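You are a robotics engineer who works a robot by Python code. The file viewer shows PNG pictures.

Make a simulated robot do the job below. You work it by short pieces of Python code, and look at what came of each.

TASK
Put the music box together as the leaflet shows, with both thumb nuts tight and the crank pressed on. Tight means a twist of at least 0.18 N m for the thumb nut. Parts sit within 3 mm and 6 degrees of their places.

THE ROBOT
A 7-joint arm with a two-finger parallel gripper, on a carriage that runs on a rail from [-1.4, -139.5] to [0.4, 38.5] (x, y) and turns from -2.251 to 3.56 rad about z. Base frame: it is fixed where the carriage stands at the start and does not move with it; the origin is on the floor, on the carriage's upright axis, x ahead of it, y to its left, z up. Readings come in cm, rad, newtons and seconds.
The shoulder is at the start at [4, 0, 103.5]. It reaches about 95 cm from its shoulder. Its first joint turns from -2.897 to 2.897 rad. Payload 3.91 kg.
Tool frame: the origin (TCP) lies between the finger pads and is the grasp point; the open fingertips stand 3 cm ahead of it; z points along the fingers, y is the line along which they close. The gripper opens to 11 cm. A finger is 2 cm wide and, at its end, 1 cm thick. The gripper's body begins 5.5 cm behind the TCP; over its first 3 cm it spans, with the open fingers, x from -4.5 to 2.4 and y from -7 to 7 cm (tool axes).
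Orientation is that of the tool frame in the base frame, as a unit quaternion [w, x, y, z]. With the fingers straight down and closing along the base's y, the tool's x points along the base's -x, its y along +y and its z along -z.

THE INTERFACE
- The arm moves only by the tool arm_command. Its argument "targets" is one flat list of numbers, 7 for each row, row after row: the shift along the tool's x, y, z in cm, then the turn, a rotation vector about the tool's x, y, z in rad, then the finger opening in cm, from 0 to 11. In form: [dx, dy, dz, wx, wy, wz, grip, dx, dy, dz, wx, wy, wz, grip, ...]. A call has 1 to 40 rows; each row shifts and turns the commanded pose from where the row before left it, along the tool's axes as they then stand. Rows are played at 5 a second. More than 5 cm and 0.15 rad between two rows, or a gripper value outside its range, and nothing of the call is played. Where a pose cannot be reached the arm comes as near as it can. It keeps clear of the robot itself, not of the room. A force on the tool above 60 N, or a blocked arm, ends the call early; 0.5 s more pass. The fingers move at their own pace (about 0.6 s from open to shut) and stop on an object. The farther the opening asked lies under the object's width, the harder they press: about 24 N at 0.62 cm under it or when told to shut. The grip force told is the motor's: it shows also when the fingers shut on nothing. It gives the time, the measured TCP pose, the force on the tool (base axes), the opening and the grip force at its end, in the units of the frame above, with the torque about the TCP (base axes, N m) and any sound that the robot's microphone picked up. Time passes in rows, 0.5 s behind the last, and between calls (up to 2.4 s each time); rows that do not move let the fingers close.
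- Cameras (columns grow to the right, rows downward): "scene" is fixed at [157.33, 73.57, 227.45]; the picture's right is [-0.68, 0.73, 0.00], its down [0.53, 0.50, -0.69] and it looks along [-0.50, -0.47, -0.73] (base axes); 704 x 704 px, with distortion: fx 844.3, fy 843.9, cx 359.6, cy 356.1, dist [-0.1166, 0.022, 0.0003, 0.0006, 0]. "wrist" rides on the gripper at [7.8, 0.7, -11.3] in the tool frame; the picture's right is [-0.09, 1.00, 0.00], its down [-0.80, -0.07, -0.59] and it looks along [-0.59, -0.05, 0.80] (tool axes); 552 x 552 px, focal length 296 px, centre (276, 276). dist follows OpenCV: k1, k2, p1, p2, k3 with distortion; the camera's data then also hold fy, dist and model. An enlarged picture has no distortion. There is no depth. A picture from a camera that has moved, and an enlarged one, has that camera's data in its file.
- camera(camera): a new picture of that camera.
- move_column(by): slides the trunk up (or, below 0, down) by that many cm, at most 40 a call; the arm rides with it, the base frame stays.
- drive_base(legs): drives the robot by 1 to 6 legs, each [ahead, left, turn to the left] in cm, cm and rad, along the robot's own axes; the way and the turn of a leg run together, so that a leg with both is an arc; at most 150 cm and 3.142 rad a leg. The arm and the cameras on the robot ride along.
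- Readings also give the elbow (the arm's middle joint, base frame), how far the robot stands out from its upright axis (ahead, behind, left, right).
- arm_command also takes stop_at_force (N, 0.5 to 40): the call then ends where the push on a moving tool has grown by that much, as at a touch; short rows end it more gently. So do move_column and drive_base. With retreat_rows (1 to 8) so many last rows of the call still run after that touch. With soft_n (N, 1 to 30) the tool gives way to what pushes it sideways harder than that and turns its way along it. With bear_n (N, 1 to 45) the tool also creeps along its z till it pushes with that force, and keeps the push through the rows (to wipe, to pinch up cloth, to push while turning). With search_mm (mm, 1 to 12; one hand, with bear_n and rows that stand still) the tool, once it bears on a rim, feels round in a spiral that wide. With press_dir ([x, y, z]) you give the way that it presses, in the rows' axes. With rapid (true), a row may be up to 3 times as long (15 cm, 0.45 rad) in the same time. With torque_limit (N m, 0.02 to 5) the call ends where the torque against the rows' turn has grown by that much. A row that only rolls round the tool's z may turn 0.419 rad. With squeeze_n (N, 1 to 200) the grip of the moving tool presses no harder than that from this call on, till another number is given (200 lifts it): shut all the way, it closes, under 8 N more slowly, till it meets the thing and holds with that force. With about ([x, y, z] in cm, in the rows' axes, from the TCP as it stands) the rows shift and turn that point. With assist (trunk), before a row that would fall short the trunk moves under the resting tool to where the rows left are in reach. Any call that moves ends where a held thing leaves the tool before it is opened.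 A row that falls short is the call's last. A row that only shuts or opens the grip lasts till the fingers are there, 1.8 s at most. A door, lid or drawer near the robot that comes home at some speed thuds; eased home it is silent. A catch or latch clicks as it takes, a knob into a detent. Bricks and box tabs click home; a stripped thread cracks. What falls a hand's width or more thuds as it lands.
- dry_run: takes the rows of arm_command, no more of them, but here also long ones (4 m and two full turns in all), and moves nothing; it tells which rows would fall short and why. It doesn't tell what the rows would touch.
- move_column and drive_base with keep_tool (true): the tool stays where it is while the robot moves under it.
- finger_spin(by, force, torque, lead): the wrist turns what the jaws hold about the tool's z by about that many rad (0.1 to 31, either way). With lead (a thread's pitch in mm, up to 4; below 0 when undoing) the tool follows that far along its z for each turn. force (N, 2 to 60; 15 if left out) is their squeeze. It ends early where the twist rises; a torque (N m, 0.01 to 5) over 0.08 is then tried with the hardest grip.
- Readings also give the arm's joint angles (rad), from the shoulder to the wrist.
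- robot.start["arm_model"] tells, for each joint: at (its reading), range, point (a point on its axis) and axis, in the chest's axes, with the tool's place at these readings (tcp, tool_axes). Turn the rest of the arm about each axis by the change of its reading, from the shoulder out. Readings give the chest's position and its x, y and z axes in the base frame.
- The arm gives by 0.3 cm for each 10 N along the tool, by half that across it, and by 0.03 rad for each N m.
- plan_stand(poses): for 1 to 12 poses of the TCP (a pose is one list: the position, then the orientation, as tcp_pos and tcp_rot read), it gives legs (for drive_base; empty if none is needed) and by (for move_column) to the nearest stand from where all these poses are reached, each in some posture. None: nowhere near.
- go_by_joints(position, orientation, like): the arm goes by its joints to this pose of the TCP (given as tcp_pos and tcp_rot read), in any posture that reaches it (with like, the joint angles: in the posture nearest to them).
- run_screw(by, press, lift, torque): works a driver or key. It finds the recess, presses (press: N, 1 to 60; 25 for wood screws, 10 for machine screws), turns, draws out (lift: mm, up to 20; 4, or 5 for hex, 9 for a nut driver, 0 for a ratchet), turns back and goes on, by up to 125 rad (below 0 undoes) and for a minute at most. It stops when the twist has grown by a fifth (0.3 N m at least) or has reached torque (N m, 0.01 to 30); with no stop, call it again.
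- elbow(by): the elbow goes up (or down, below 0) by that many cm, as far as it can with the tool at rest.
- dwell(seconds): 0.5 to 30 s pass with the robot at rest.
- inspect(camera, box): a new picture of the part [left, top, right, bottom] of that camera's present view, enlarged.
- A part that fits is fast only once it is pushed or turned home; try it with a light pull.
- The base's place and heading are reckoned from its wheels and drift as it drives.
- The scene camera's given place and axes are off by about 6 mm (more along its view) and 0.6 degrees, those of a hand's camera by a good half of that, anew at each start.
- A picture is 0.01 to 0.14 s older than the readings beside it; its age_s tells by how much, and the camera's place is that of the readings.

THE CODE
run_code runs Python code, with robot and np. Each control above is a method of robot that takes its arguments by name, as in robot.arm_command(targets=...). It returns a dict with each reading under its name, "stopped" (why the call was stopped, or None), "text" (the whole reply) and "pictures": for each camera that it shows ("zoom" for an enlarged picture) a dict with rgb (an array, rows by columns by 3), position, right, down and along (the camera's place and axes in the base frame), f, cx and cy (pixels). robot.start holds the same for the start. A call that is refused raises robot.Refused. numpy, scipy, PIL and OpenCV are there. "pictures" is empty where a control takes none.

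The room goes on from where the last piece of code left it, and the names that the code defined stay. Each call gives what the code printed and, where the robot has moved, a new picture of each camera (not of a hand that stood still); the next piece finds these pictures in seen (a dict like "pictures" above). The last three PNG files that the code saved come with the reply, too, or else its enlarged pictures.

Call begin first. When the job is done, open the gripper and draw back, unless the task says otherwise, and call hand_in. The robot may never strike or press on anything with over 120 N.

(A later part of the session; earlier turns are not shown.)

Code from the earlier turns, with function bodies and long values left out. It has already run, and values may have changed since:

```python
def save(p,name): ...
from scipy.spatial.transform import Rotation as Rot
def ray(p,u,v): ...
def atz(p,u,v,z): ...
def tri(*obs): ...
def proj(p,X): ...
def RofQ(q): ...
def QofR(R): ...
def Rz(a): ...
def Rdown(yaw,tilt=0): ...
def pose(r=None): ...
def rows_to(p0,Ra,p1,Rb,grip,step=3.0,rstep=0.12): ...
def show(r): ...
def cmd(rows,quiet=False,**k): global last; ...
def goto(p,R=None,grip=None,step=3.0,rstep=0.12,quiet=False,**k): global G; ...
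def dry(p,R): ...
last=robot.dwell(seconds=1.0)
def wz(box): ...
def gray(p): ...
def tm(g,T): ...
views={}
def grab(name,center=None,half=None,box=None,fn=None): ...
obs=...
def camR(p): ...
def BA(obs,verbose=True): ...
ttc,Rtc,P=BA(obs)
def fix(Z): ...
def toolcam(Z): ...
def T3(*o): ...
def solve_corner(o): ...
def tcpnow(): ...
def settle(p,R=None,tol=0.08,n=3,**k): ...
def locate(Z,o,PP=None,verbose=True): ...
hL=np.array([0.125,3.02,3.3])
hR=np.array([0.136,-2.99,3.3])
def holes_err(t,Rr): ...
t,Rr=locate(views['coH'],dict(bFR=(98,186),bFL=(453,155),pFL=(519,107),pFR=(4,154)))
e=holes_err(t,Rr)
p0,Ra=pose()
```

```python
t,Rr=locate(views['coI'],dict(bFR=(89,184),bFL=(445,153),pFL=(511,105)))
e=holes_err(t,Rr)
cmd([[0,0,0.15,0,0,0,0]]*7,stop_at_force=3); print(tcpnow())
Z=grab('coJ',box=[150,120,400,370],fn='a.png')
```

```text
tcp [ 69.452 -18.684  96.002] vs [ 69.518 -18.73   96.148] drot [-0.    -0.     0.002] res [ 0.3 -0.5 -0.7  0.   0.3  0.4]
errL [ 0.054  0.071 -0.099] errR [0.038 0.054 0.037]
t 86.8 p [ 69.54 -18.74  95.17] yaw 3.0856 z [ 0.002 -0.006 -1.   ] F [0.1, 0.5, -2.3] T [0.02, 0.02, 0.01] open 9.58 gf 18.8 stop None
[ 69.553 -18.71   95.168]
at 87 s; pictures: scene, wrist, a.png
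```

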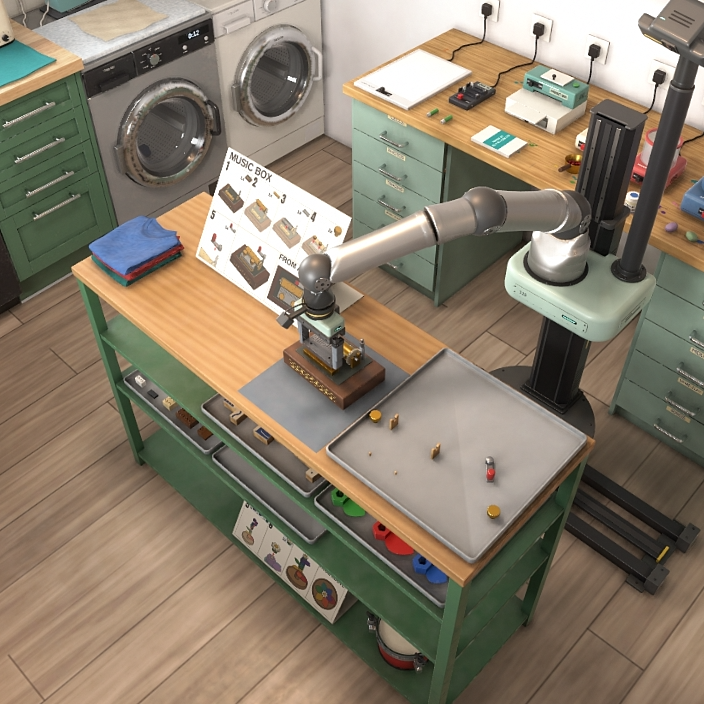

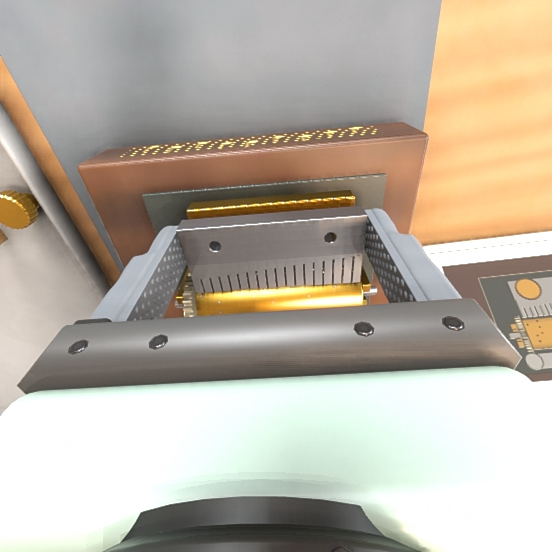

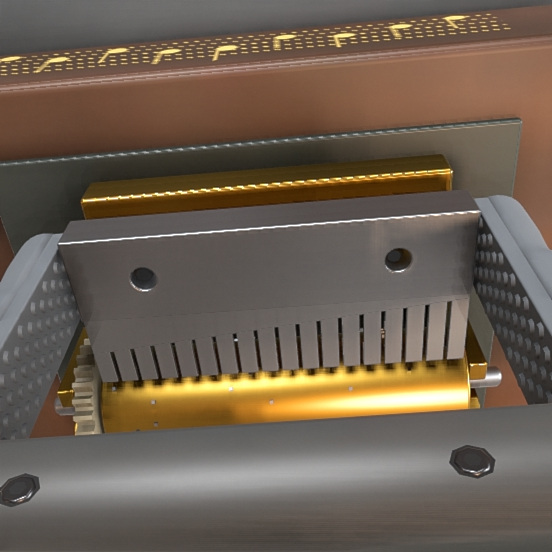

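```python
cmd([[0,0,0.15,0,0,0,0]]*13,stop_at_force=4.5); print(tcpnow())
Z=grab('coK',box=[150,120,400,370],fn='a.png')
save(robot.inspect(camera='scene',box=[290,300,390,400])['pictures']['zoom'],'b.png')
```

```text
t 89.5 p [ 69.64 -18.74  93.78] yaw 3.0856 z [-0.    -0.002 -1.   ] F [0.9, -0.2, -1.8] T [-0.01, 0.02, 0.0] open 9.58 gf 19.6 stop stopped in row 11: the force on the tool changed by as much as was asked; the commanded pose now lies on the row's line, as far along as the tool got
[ 69.533 -18.682  93.802]
at 89 s; pictures: scene, wrist, a.png, b.png
```

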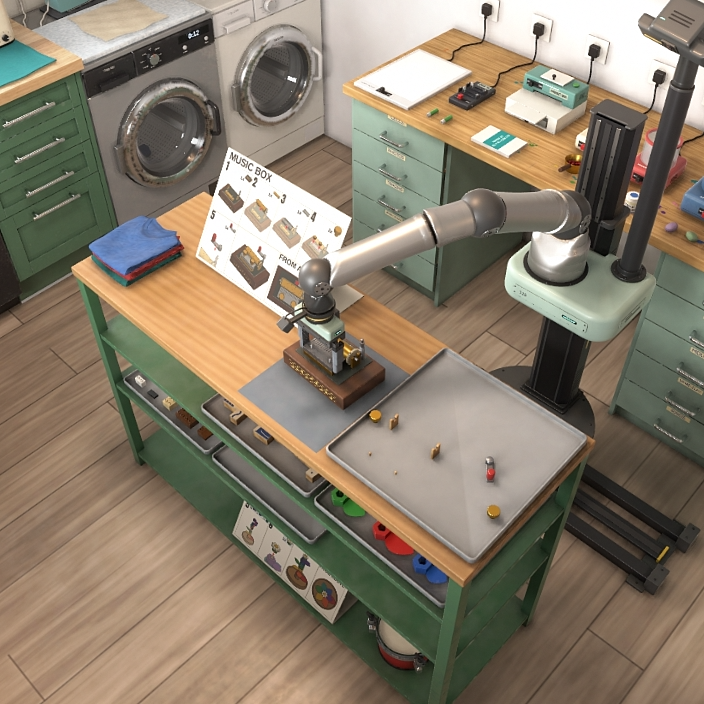

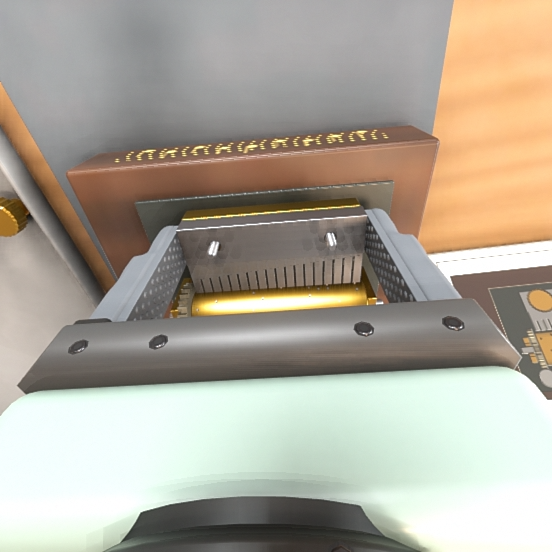

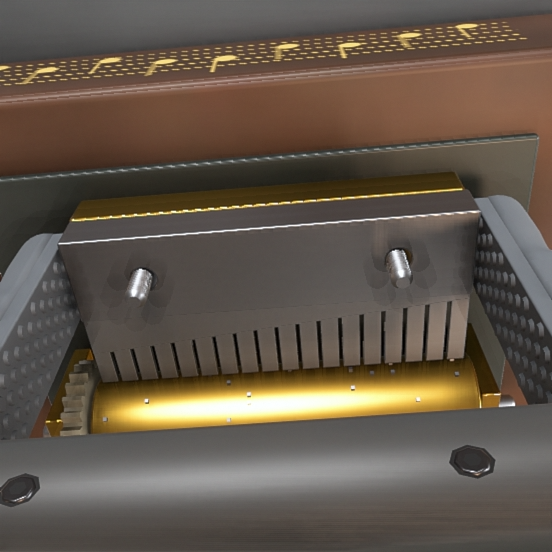

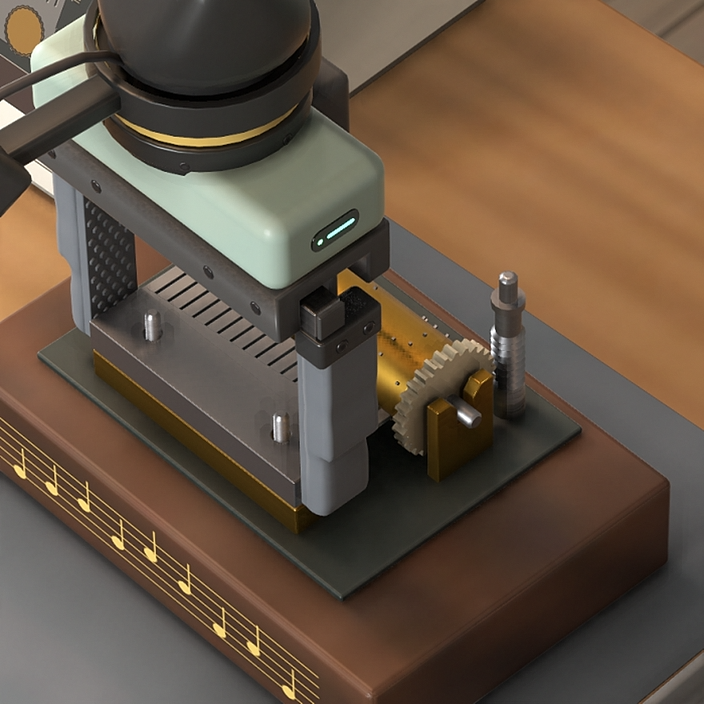

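```python
G=10.9
cmd([[0,0,0,0,0,0,G]]*2)
cmd([[0,0,-1,0,0,0,G]]*3+[[0,0,-2,0,0,0,G]]*3,stop_at_force=6)
Z=grab('coL',[67.5,-18.4,92],125,fn='a.png')
goto([70,-3,101],Rdown(-np.pi*0.75),step=2.5)
goto([71.4,-0.8,94],Rdown(-np.pi/2),grip=5,step=2)
Z=grab('n1A',[71.47,-0.84,87],60,fn='b.png')
save(robot.inspect(camera='scene',box=[350,390,400,440])['pictures']['zoom'],'c.png')
```

```text
t 90.2 p [ 69.39 -18.8   94.  ] yaw 3.0856 z [-0.    -0.002 -1.   ] F [0.2, -0.4, 0.6] T [-0.01, -0.02, -0.02] open 10.97 gf 0.1 stop None
t 94.3 p [ 69.65 -18.77 102.77] yaw 3.0856 z [-0.    -0.002 -1.   ] F [0.2, -0.6, -1.2] T [0.01, 0.01, 0.02] open 10.97 gf 0.1 stop None
t 96.4 p [ 69.74  -3.24 101.11] yaw -2.3531 z [ 0.005 -0.002 -1.   ] F [0.1, 0.5, 0.4] T [0.0, -0.02, -0.02] open 10.97 gf 0.1 stop None
t 98.3 p [71.49 -0.48 93.9 ] yaw -1.5736 z [ 0.001 -0.001 -1.   ] F [0.2, 0.3, -0.1] T [0.02, 0.05, 0.02] open 5.0 gf 0.1 stop None
at 98 s; pictures: scene, wrist, a.png, b.png, c.png
```

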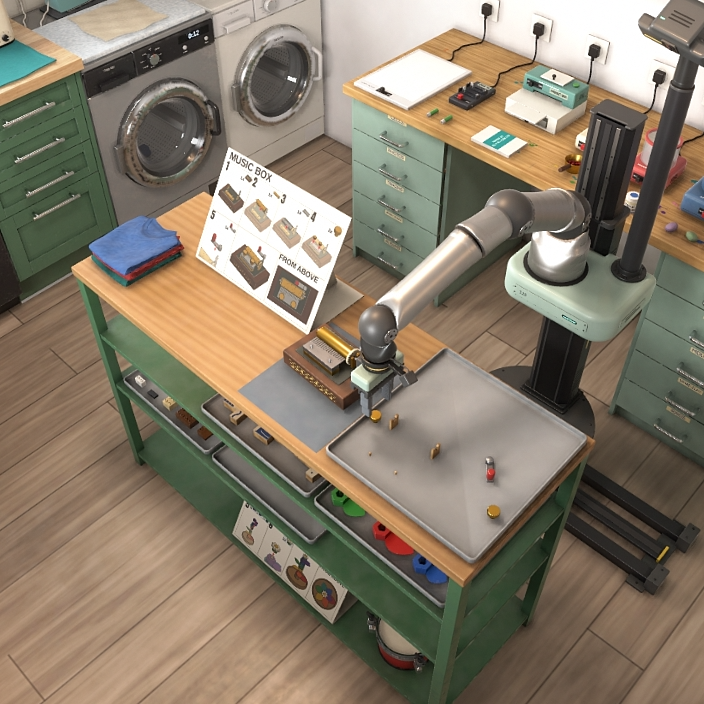

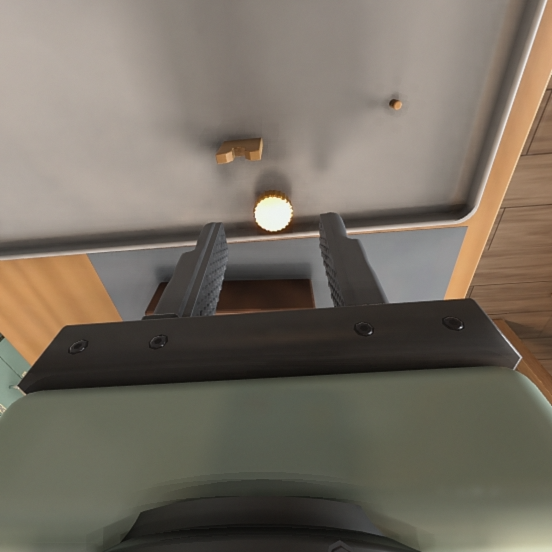

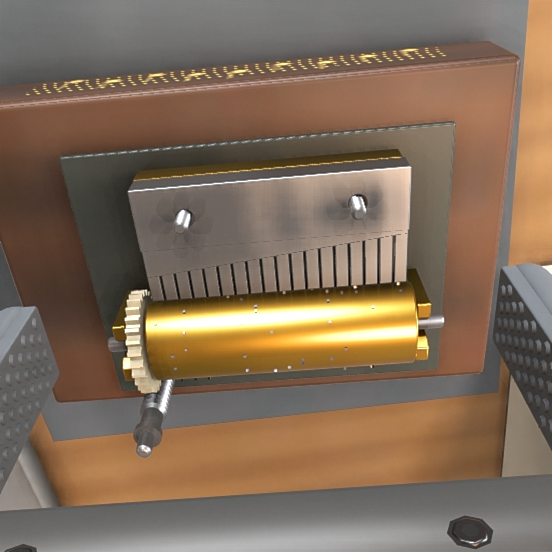

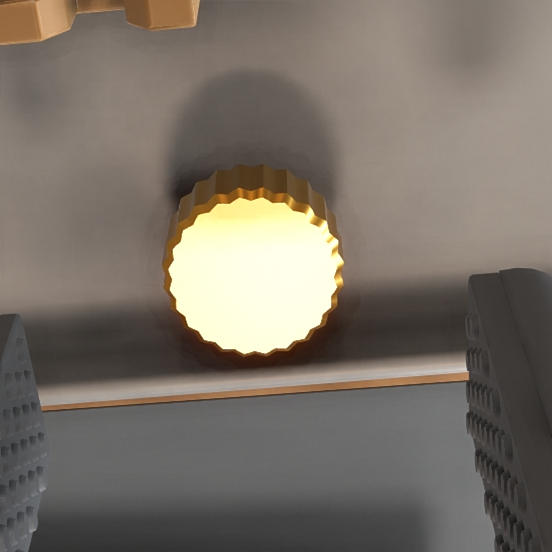

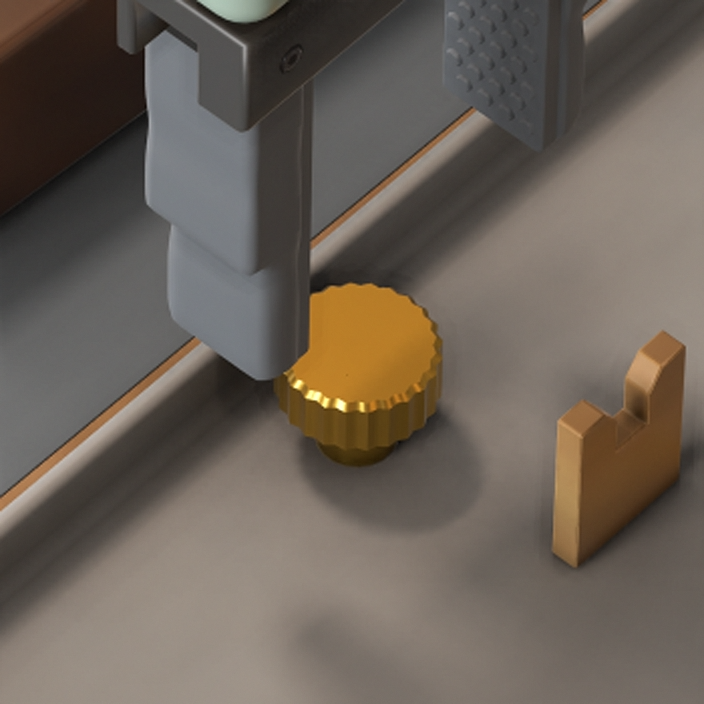

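```python
n1,e=T3(('cyA',353,484),('cyB',89,372),('n1A',254,275));print(n1,e)
V=fix(views['n1A'])
for z in (87.4,87.55): print([atz(V,u,v,z) for u,v in [(169,278),(339,268),(245,198),(260,355)]])
print('rim',atz(V,254,380,86.5),atz(V,254,392,86.5))
c=np.mean([atz(V,u,v,87.5) for u,v in [(169,281),(339,270),(247,198),(261,355)]],axis=0); print(c)
tgt=np.array([c[0],c[1],91.6]); e=tgt-tcpnow(); p0,Ra=pose(); G=4
cmd([list(Ra.T@e/3)+[0,0,0,G]]*3)
Z=grab('n1B',box=[210,170,330,290],fn='a.png')
```

```text
[71.452 -0.799 87.374] [0.024, 0.072, 0.049]
[array([70.257, -0.672, 87.4  ]), array([72.633, -0.739, 87.4  ]), array([71.432,  0.387, 87.4  ]), array([71.411, -1.985, 87.4  ])]
[array([70.275, -0.604, 87.55 ]), array([72.631, -0.671, 87.55 ]), array([71.44 ,  0.445, 87.55 ]), array([71.419, -1.907, 87.55 ])]
rim [71.23  -2.876 86.5  ] [71.21  -3.086 86.5  ]
[71.447 -0.726 87.5  ]
t 99.5 p [71.5  -0.82 91.59] yaw -1.5736 z [-0.001 -0.001 -1.   ] F [-0.4, -0.3, -0.6] T [-0.01, 0.01, -0.01] open 3.97 gf 0.0 stop None
at 100 s; pictures: scene, wrist, a.png
```

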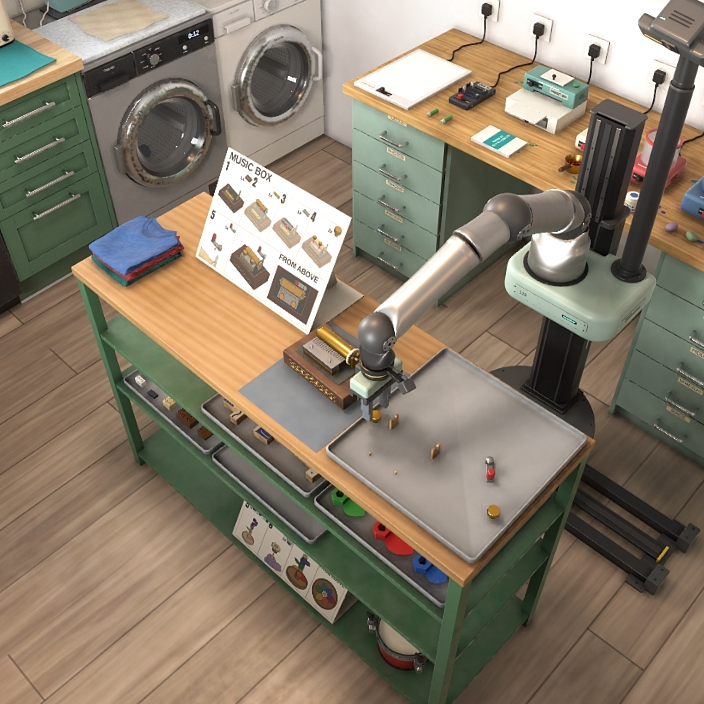

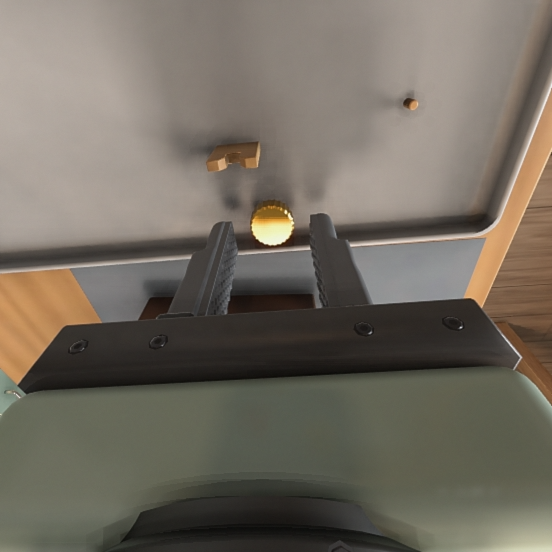

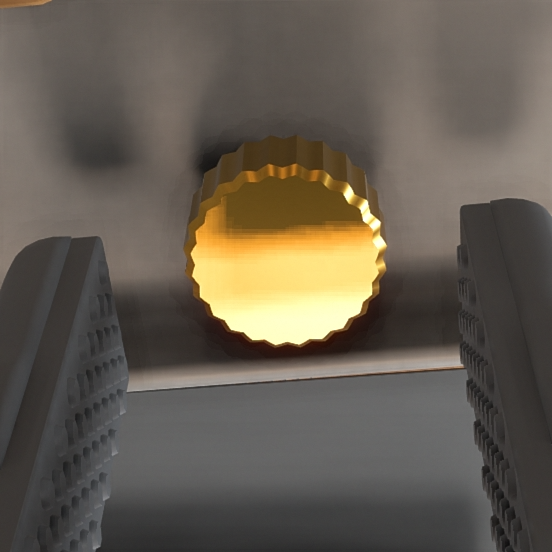

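```python
Vt=toolcam(views['n1B']); t=fix(views['n1B'])['tcpf']; print(t)
def circ(V,pts,z):
    X=np.array([atz(V,u,v,z)[:2] for u,v in pts])
    A=np.c_[2*X,np.ones(len(X))]; s=np.linalg.lstsq(A,(X**2).sum(1),rcond=None)[0]
    return s[:2],np.sqrt(s[2]+s[:2]@s[:2])
pts=[(190,268),(381,254),(277,176),(292,345)]
for z in (4.0,4.1,4.2): print(z,circ(Vt,pts,z))
c,_=circ(Vt,pts,t[2]-87.45)
d=np.array([c[0],c[1],t[2]-89.55])
cmd([list(d/4)+[0,0,0,G]]*4,stop_at_force=4); print(tcpnow())
Z=grab('n1C',box=[210,180,330,300],fn='a.png')
```

```text
[71.537 -0.779 91.619]
4.0 (array([ 0.063, -0.027]), np.float64(1.1702400494334628))
4.1 (array([ 0.013, -0.033]), np.float64(1.1779423745322477))
4.2 (array([-0.038, -0.039]), np.float64(1.185644699631032))
t 100.7 p [71.57 -0.64 89.48] yaw -1.5736 z [ 0.  0. -1.] F [-0.2, -0.4, 0.1] T [0.03, -0.03, 0.03] open 3.97 gf 0.0 stop None
[71.515 -0.606 89.558]
at 101 s; pictures: scene, wrist, a.png
```

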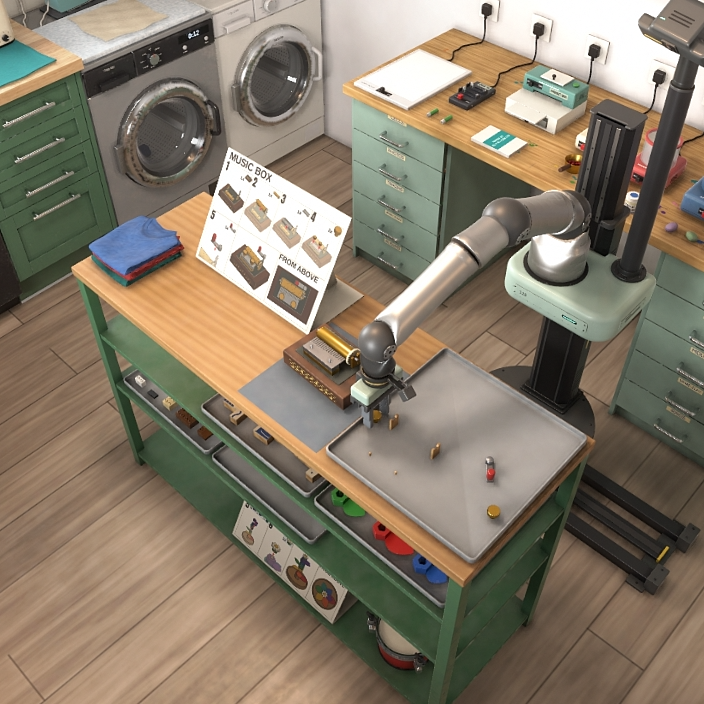

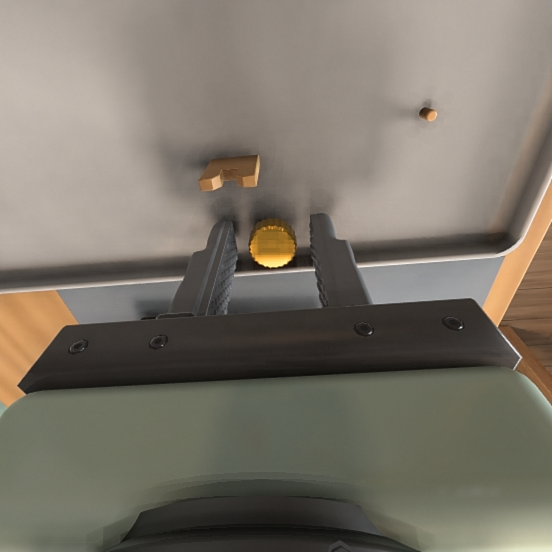

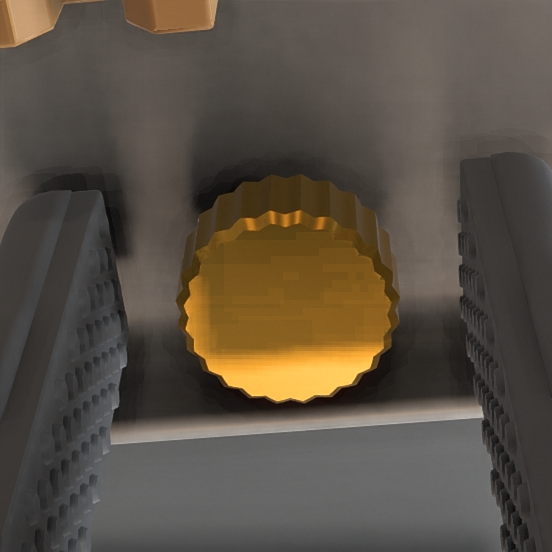

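```python
Vt=toolcam(views['n1C'])
pts=[(184,314),(392,301),(279,223),(296,399)]
for z in (1.9,2.0,2.1,2.2): print(z,circ(Vt,pts,z))
c,_=circ(Vt,pts,2.08)
cmd([[c[0],c[1],0,0,0,0,G]]); 
Z=grab('n1D',box=[210,180,330,300],fn='a.png')
```

```text
1.9 (array([-0.072,  0.017]), np.float64(1.1535084709011918))
2.0 (array([-0.132,  0.01 ]), np.float64(1.1623183614090142))
2.1 (array([-0.192,  0.004]), np.float64(1.1711282519168371))
2.2 (array([-0.251, -0.003]), np.float64(1.1799381424246602))
t 101.2 p [71.47 -0.95 89.55] yaw -1.5736 z [ 0.  0. -1.] F [-0.8, -0.4, -0.2] T [0.01, 0.01, 0.0] open 3.97 gf 0.1 stop None
at 101 s; pictures: scene, wrist, a.png
```

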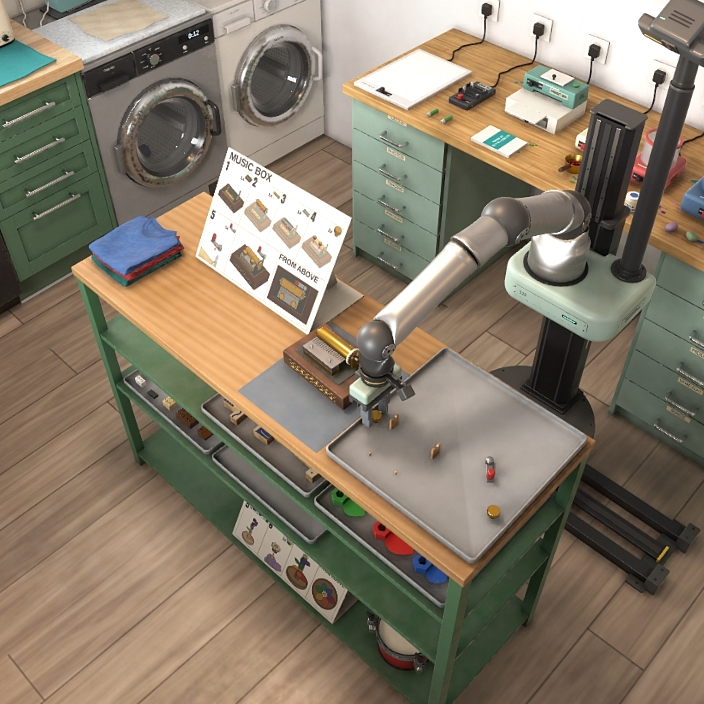

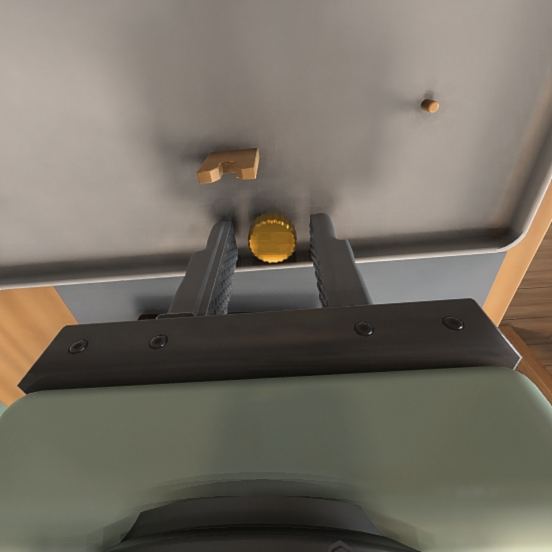

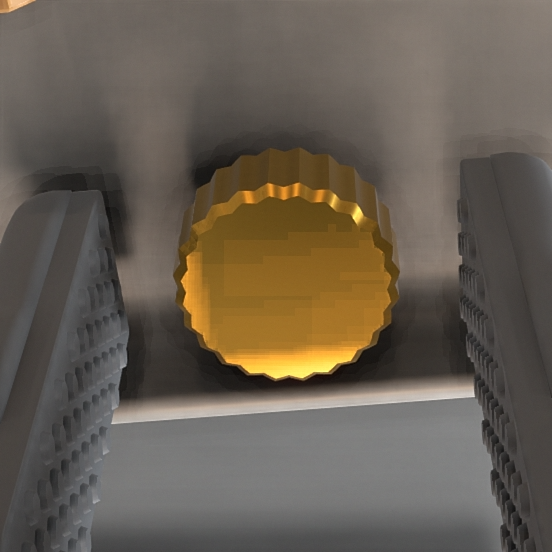

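```python
Vt=toolcam(views['n1D'])
print(circ(Vt,[(183,289),(392,276),(277,196),(295,377)],2.1))
cmd([[0.07,0,0,0,0,0,G]]); 
Z=grab('n1E',box=[210,180,330,300],fn='a.png')
```

```text
(array([0.124, 0.029]), np.float64(1.1690220509894522))
t 101.9 p [71.55 -0.78 89.72] yaw -1.5736 z [ 0.001 -0.001 -1.   ] F [-0.8, 0.3, 0.2] T [-0.01, -0.02, 0.01] open 3.97 gf 0.0 stop None
at 102 s; pictures: scene, wrist, a.png
```

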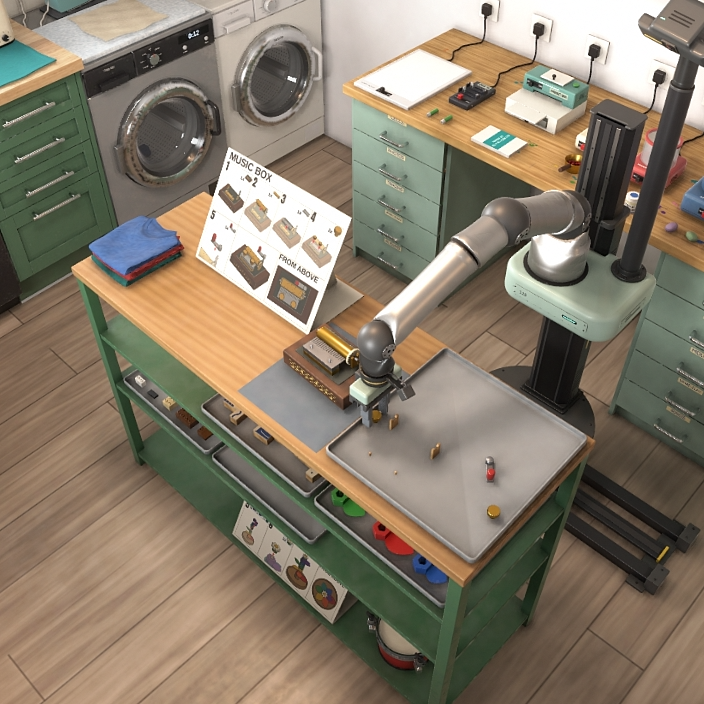

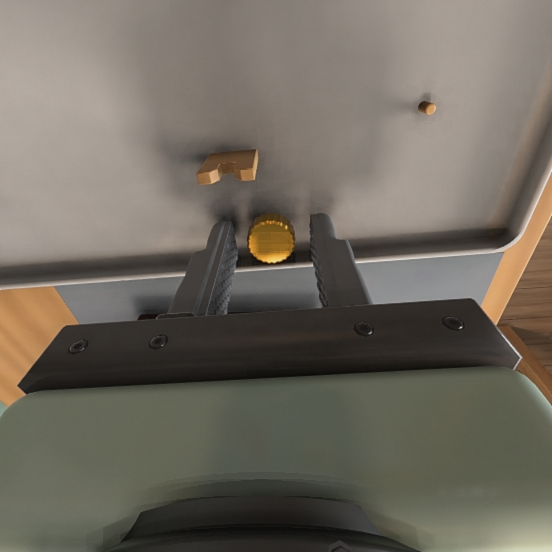

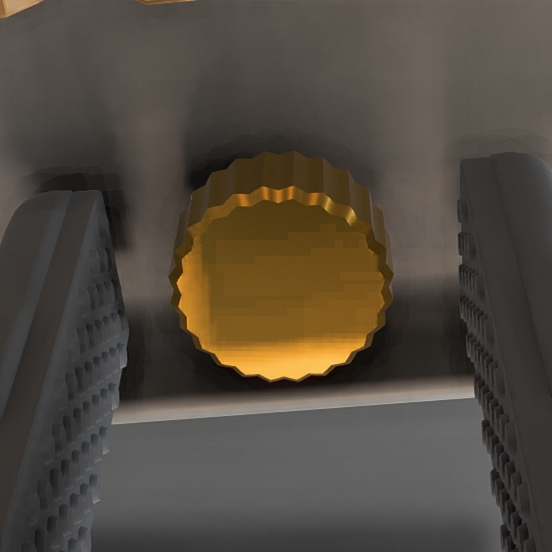

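```python
Vt=toolcam(views['n1E'])
print(circ(Vt,[(177,291),(385,278),(272,199),(289,378)],2.2))
G=0
cmd([[0,0,0,0,0,0,0]]*3,squeeze_n=15); pg=tcpnow(); print(pg)
cmd([[0,0,-0.5,0,0,0,0]]*4+[[0,0,-1.5,0,0,0,0]]*2)
Z=grab('n1F',box=[210,180,330,300],fn='a.png')
save(robot.inspect(camera='scene',box=[350,370,400,420])['pictures']['zoom'],'b.png')
```

```text
(array([ 0.048, -0.053]), np.float64(1.17006462229542))
t 103.2 p [71.54 -0.79 89.7 ] yaw -1.5736 z [ 0.001 -0.001 -1.   ] F [0.3, 0.2, 0.0] T [0.0, 0.04, 0.0] open 2.4 gf 14.2 stop None
[71.538 -0.804 89.693]
t 104.8 p [71.37 -1.06 94.56] yaw -1.5736 z [ 0.001 -0.001 -1.   ] F [1.0, -0.5, -0.7] T [0.03, 0.0, -0.03] open 2.4 gf 13.9 stop None
at 105 s; pictures: scene, wrist, a.png, b.png
```

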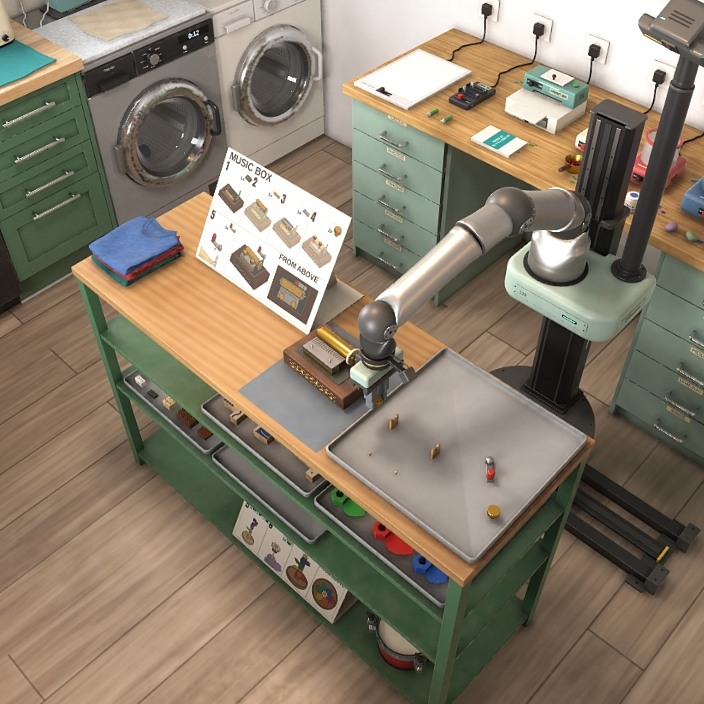

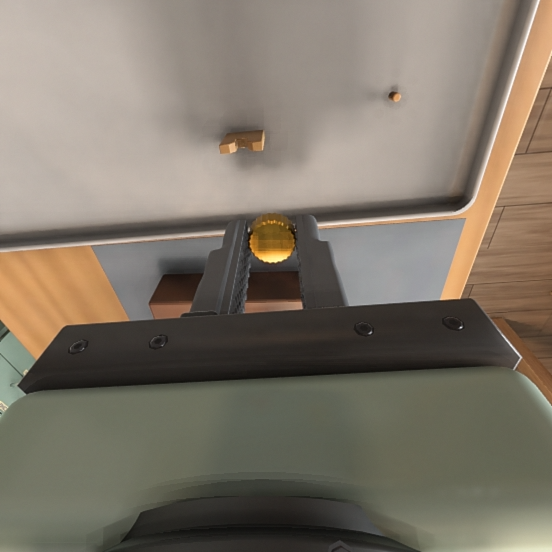

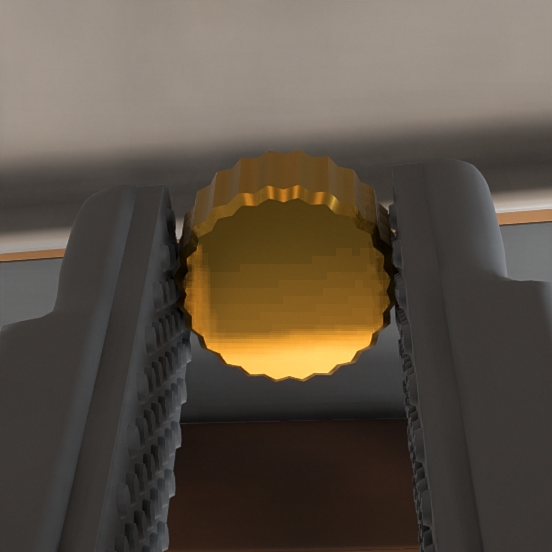

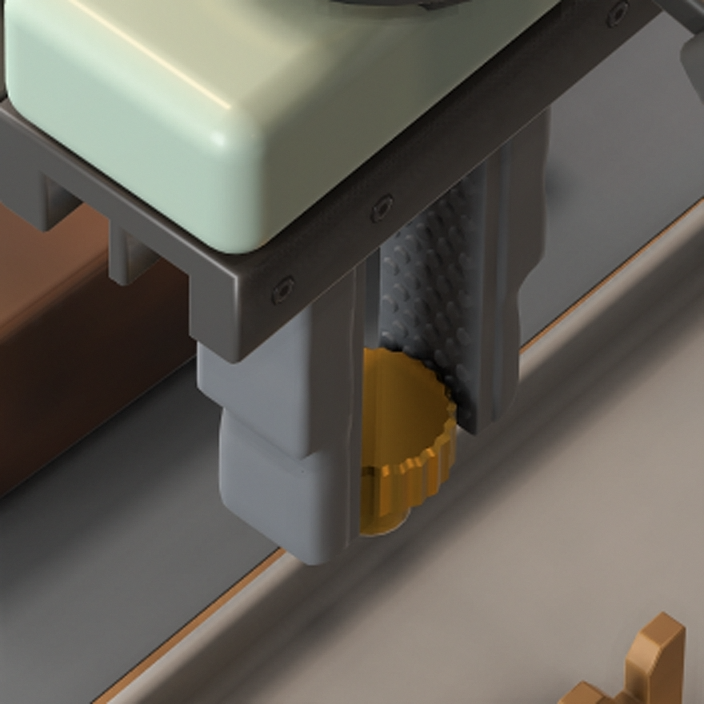

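```python
Vt=toolcam(views['n1F'])
cn,rr=circ(Vt,[(183,291),(390,278),(278,198),(294,377)],2.2); print(cn,rr)
goto([71,-1,102],Rdown(-np.pi/2),step=2)
goto([70,-12,102],Rdown(0),step=2)
dry([69.5,-21.6,101],Rdown(np.pi/2))
goto([69.5,-21.6,101],Rdown(np.pi/2),step=2)
print(last['text'])
Z=grab('n1G',box=[150,90,390,330],fn='a.png')
```

```text
[0.055 0.009] 1.1659466678942478
t 105.9 p [ 71.07  -1.04 102.09] yaw -1.5736 z [ 0.001 -0.001 -1.   ] F [0.0, 0.8, -0.2] T [-0.01, 0.01, 0.01] open 2.4 gf 13.5 stop None
t 109.0 p [ 70.01 -11.92 101.94] yaw 0.0040 z [-0.     0.002 -1.   ] F [0.0, -1.0, -1.1] T [0.03, -0.01, -0.03] open 2.4 gf 14.0 stop None
every row is in reach
t 112.1 p [ 69.54 -21.48 100.99] yaw 1.5652 z [-0.007  0.004 -1.   ] F [0.3, 0.5, -0.4] T [-0.03, -0.04, -0.02] open 2.4 gf 13.3 stop None
time_s: 112.1
tcp_pos: [69.54, -21.48, 100.99]
tcp_rot: [-0.001, -0.705, 0.709, 0.004]
force: [0.3, 0.5, -0.4]
wrist_torque: [-0.03, -0.04, -0.02]
opening: 2.4
grip_force: 13.3
joint angles: [0.415, 0.949, 0.262, 0.775, -0.211, 1.443, -1.796]
elbow: [34.83, -12.26, 122.79]
joints allow a turn about the tool's z of: [5.061, -1.222]
trunk travel left (down, up): [-48.0, 11.0]
robot x, y, heading: [0.03, 0.1, 0.004]
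stands out: [75.2, 20.9, 59.6, 160.6]
chest position: [0.01, 0.02, 103.49]
chest axes: [[1.0, 0.0, 0.0], [0.0, 1.0, 0.0], [0.0, 0.0, 1.0]]
at 112 s; pictures: scene, wrist, a.png
```

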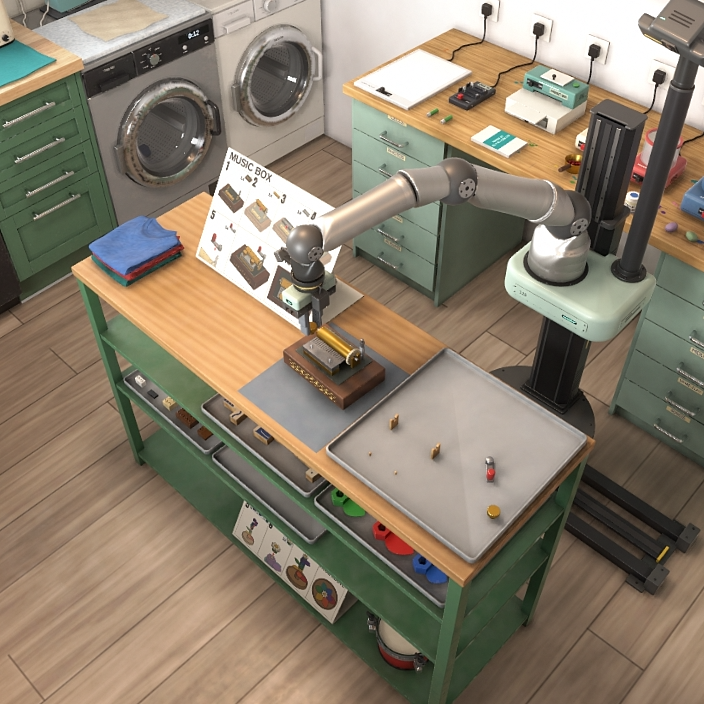

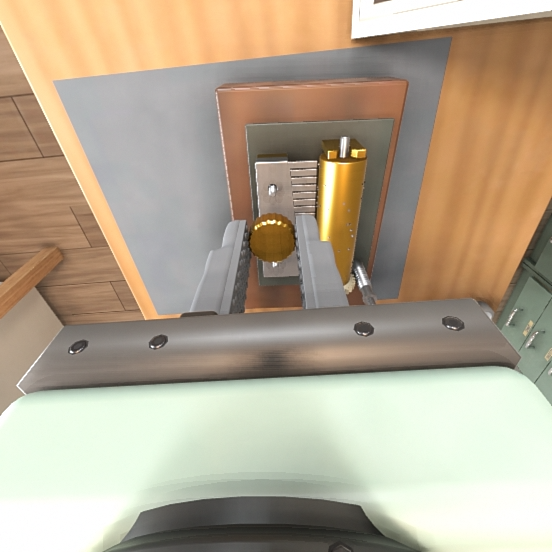

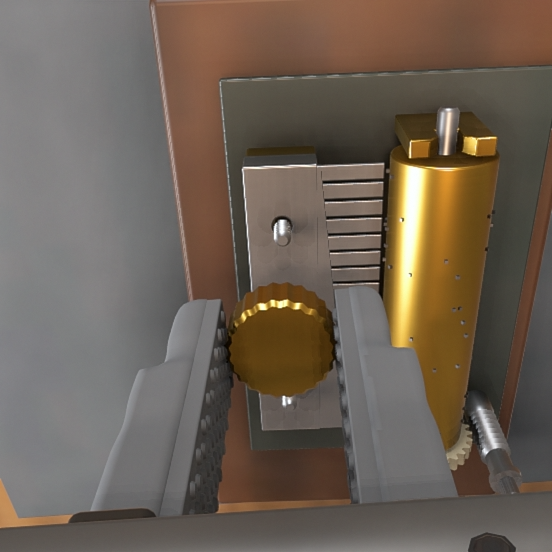

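```python
t,Rr=locate(views['n1G'],dict(sL=(283,238),sR=(287,403),pFL=(219,80),pFR=(250,450)))
nb=np.array([cn[0],cn[1],4.34])
Rn=Rdown(np.pi/2)
e=P['sL']-(t+Rn@nb); e[2]=99.5-t[2]; print(e)
p0,Ra=pose(); rv=Rot.from_matrix(Ra.T@Rn).as_rotvec()*0.6
cmd([list(Ra.T@e/3)+list(rv/3)+[0]]*3)
Z=grab('n1H',box=[210,110,370,270],fn='a.png')
```

```text
tcp [ 69.49  -21.359 101.133] vs [ 69.452 -21.381 100.988] drot [-0.     0.001 -0.002] res [-1.6  0.6  1.7  2.9 -0.1 -0.9  0.3 -3. ]
[-0.019 -0.242 -1.633]
t 113.2 p [ 69.47 -21.76  99.24] yaw 1.5736 z [-0.003 -0.006 -1.   ] F [0.2, 0.4, -0.5] T [-0.02, -0.05, -0.01] open 2.4 gf 13.9 stop None
at 113 s; pictures: scene, wrist, a.png
```

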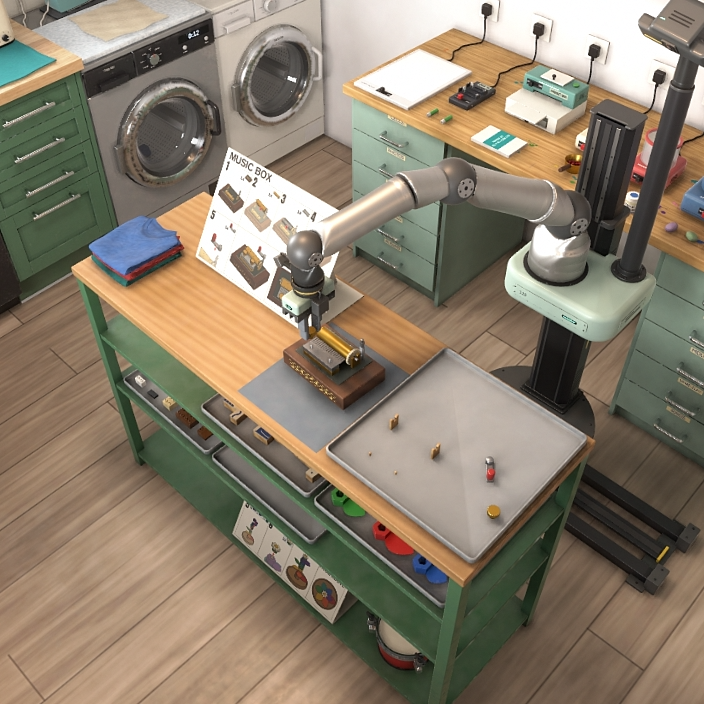

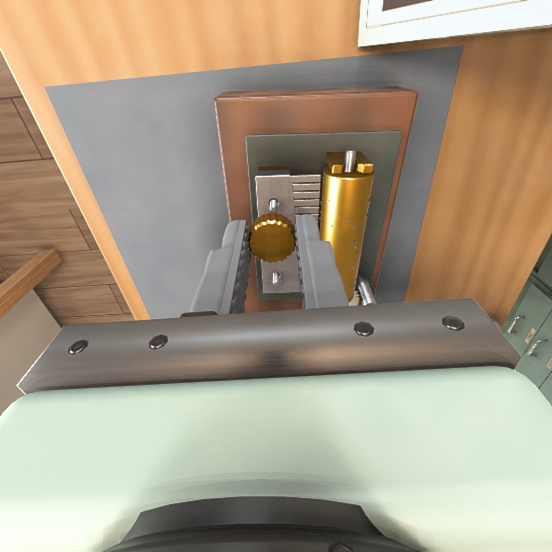

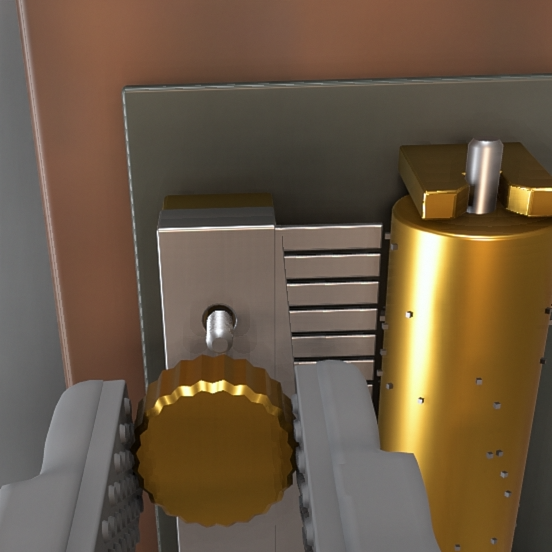

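```python
obs.update({'coE':dict(sR=(171,248),sL=(367,232),bFR=(121,194),bFL=(414,168),bBL=(412,231),bBR=(133,254),pFR=(43,167),pFL=(470,129),w=(133,484)),
'n1G':dict(sL=(283,238),sR=(287,403),pFL=(219,80),pFR=(250,450)),
'n1H':dict(sL=(221,342),pFL=(122,88),bFL=(162,210)),
'coL':dict(sR=(180,228),sL=(360,213),w=(143,452),pFR=(60,157),pFL=(455,122)),
'cyK':dict(sR=(416,182),sL=(409,357),w=(146,139),pBR=(130,30),pBL=(198,414),pFL=(434,397),bBR=(372,111),bFR=(439,105),bFL=(424,371),bBL=(373,375)),
'cyG':dict(w=(106,299),sR=(543,366),pBR=(86,116))})
ttc_,Rtc_,P_=BA(obs); print(ttc_,ttc)
```

```text
cost 59.34724617075236 218 dt [-0.171  0.251 -0.07 ] dr [ 0.003 -0.003  0.004] sd [0.065 0.054 0.399 0.002 0.003 0.004]
[[-0.008  0.035  0.02  -0.001 -0.     0.   ]
 [-0.034  0.006  0.012  0.     0.     0.001]
 [-0.017  0.023  0.019  0.    -0.     0.   ]
 [ 0.06  -0.015 -0.001  0.     0.001  0.001]
 [ 0.033 -0.014 -0.09   0.    -0.    -0.001]
 [ 0.02  -0.011  0.035  0.     0.001 -0.001]
 [ 0.017  0.064  0.019 -0.    -0.001  0.   ]
 [-0.036 -0.017 -0.011  0.    -0.    -0.001]
 [-0.037 -0.044 -0.019  0.001 -0.     0.   ]
 [ 0.002 -0.027  0.014 -0.001 -0.001 -0.001]]
bBL [ 68.331 -23.394  90.471]
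bBR [ 68.929 -13.87   90.47 ]
bFL [ 70.406 -23.542  90.401]
bFR [ 71.044 -14.029  90.492]
pBL [ 60.646 -24.859  89.209]
pBR [ 61.633 -10.574  89.187]
pFL [ 70.973 -25.567  89.218]
pFR [ 71.931 -11.305  89.275]
sL [ 69.438 -21.702  92.664]
sR [ 69.855 -15.714  92.702]
w [ 62.546 -12.876  95.199]
[  7.713   0.939 -11.254] [  7.733   0.895 -11.193]
at 113 s; pictures: none, as the robot has not moved
```

```python
P['sL'][2]=P['sR'][2]=92.68
t,Rr=locate(views['n1H'],dict(sL=(221,342),pFL=(122,88),bFL=(162,210)))
Vt=toolcam(views['n1H']); print(atz(Vt,221,342,t[2]-92.68), atz(Vt,219,318,t[2]-91.55))
e=P['sL']-(t+Rr@nb); print(e); e[2]+=0.35
p0,Ra=pose()
cmd([list(Ra.T@e/5)+[0,0,0,0]]*5,stop_at_force=3)
Z=grab('n1I',box=[210,110,370,270],fn='a.png')
```

```text
tcp [ 69.526 -21.659  99.414] vs [ 69.482 -21.773  99.25 ] drot [-0.     0.     0.002] res [-1.   0.5  0.7 -1.1  0.3  0.8]
[-0.034  0.06   6.734] [-0.022  0.015  7.864]
[-0.041  0.083 -2.395]
t 114.5 p [ 69.61 -21.71  97.11] yaw 1.5736 z [-0.003 -0.006 -1.   ] F [-0.1, 0.3, -0.6] T [0.02, 0.01, 0.0] open 2.4 gf 13.7 stop None
at 115 s; pictures: scene, wrist, a.png
```

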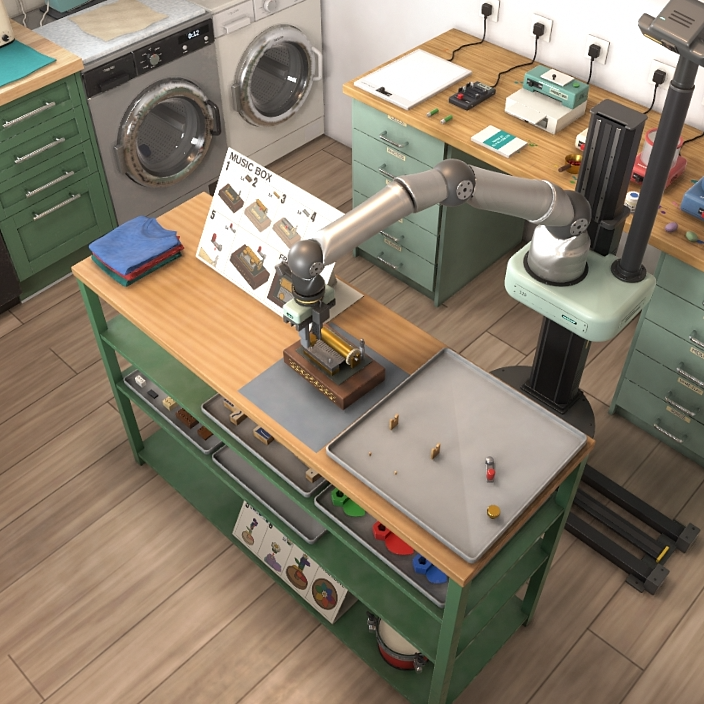

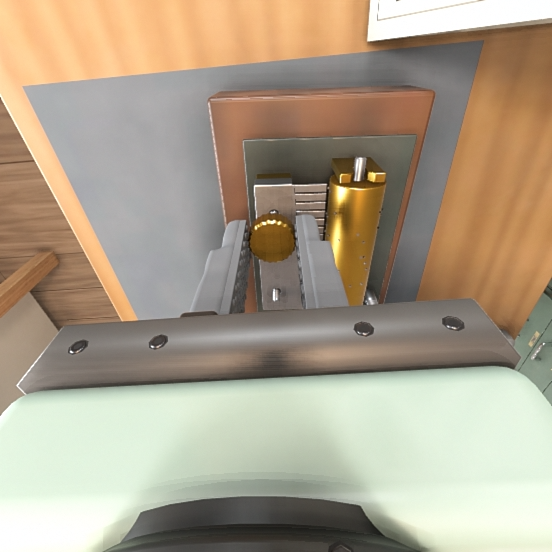

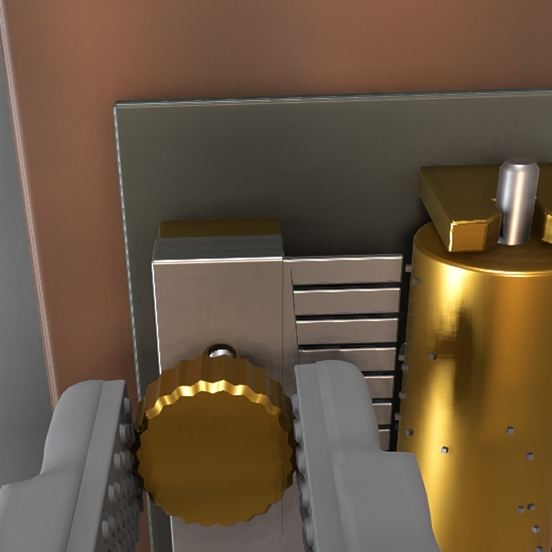

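```python
def camat(Z,t,Rr):
    V=dict(Z); V['position']=t+Rr@ttc; V['right'],V['down'],V['along']=(Rr@Rtc).T; return V
VH=camat(views['n1H'],t,Rr)
L=dict(c1=atz(VH,158,229,91.56),c2=atz(VH,274,226,91.56),c3=atz(VH,383,225,91.56),p=atz(VH,122,88,89.17),b=atz(VH,423,218,92.42),s=atz(VH,221,342,92.68))
t2,R2=locate(views['n1I'],dict(c1=(152,261),c2=(283,258),c3=(403,255),p=(114,103),b=(449,250)),L)
e=L['s']-(t2+R2@nb); print(e)
```

```text
tcp [ 69.582 -21.49   97.183] vs [ 69.567 -21.623  97.12 ] drot [-0.    -0.     0.002] res [ 1.  -0.5 -1.  -0.7  0.3  1.2 -0.5 -0.   0.2  0.2]
[-0.117 -0.094 -0.164]
at 115 s; pictures: none, as the robot has not moved
```

```python
def track(Za,Zb,o,w=22,s=30):
    ga,gb=gray(Za),gray(Zb); out={}
    for n,(u,v) in o.items():
        u0,v0=int(round(u)),int(round(v))
        if min(u0,v0)<w+2 or max(u0,v0)>550-w: continue
        T=ga[v0-w:v0+w+1,u0-w:u0+w+1]
        x0,y0=max(0,u0-w-s),max(0,v0-w-s)
        x,y,m=tm(gb[y0:v0+w+s+1,x0:u0+w+s+1],T)
        if m>0.7: out[n]=(u+x0+x+w-u0,v+y0+y+w-v0)
    return out
def servo(refZ,refo,L,target,ptool,box,tol=0.05,n=6,gain=0.6,dz=None,fn='a.png'):
    for i in range(n+1):
        Z=grab('tmp',box=box,fn=fn); o=track(refZ,Z,refo)
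        t,R=locate(Z,o,L,verbose=False); e=target-(t+R@ptool); print(len(o),'err',e)
        if np.linalg.norm(e[:2])<tol or i==n: break
        d=e*gain; d[2]=0 if dz is None else (e[2]+dz)*gain
        cmd([list(R.T@d)+[0,0,0,G]],quiet=True)
    return e
oI=dict(c1=(152,261),c2=(283,258),c3=(403,255),p=(114,103),b=(449,250))
e=servo(views['n1I'],oI,L,L['s'],nb,[210,110,370,270],dz=0.2)
```

```text
5 err [-0.117 -0.093 -0.164]
5 err [-0.031 -0.011 -0.292]
at 115 s; pictures: scene, wrist, a.png
```

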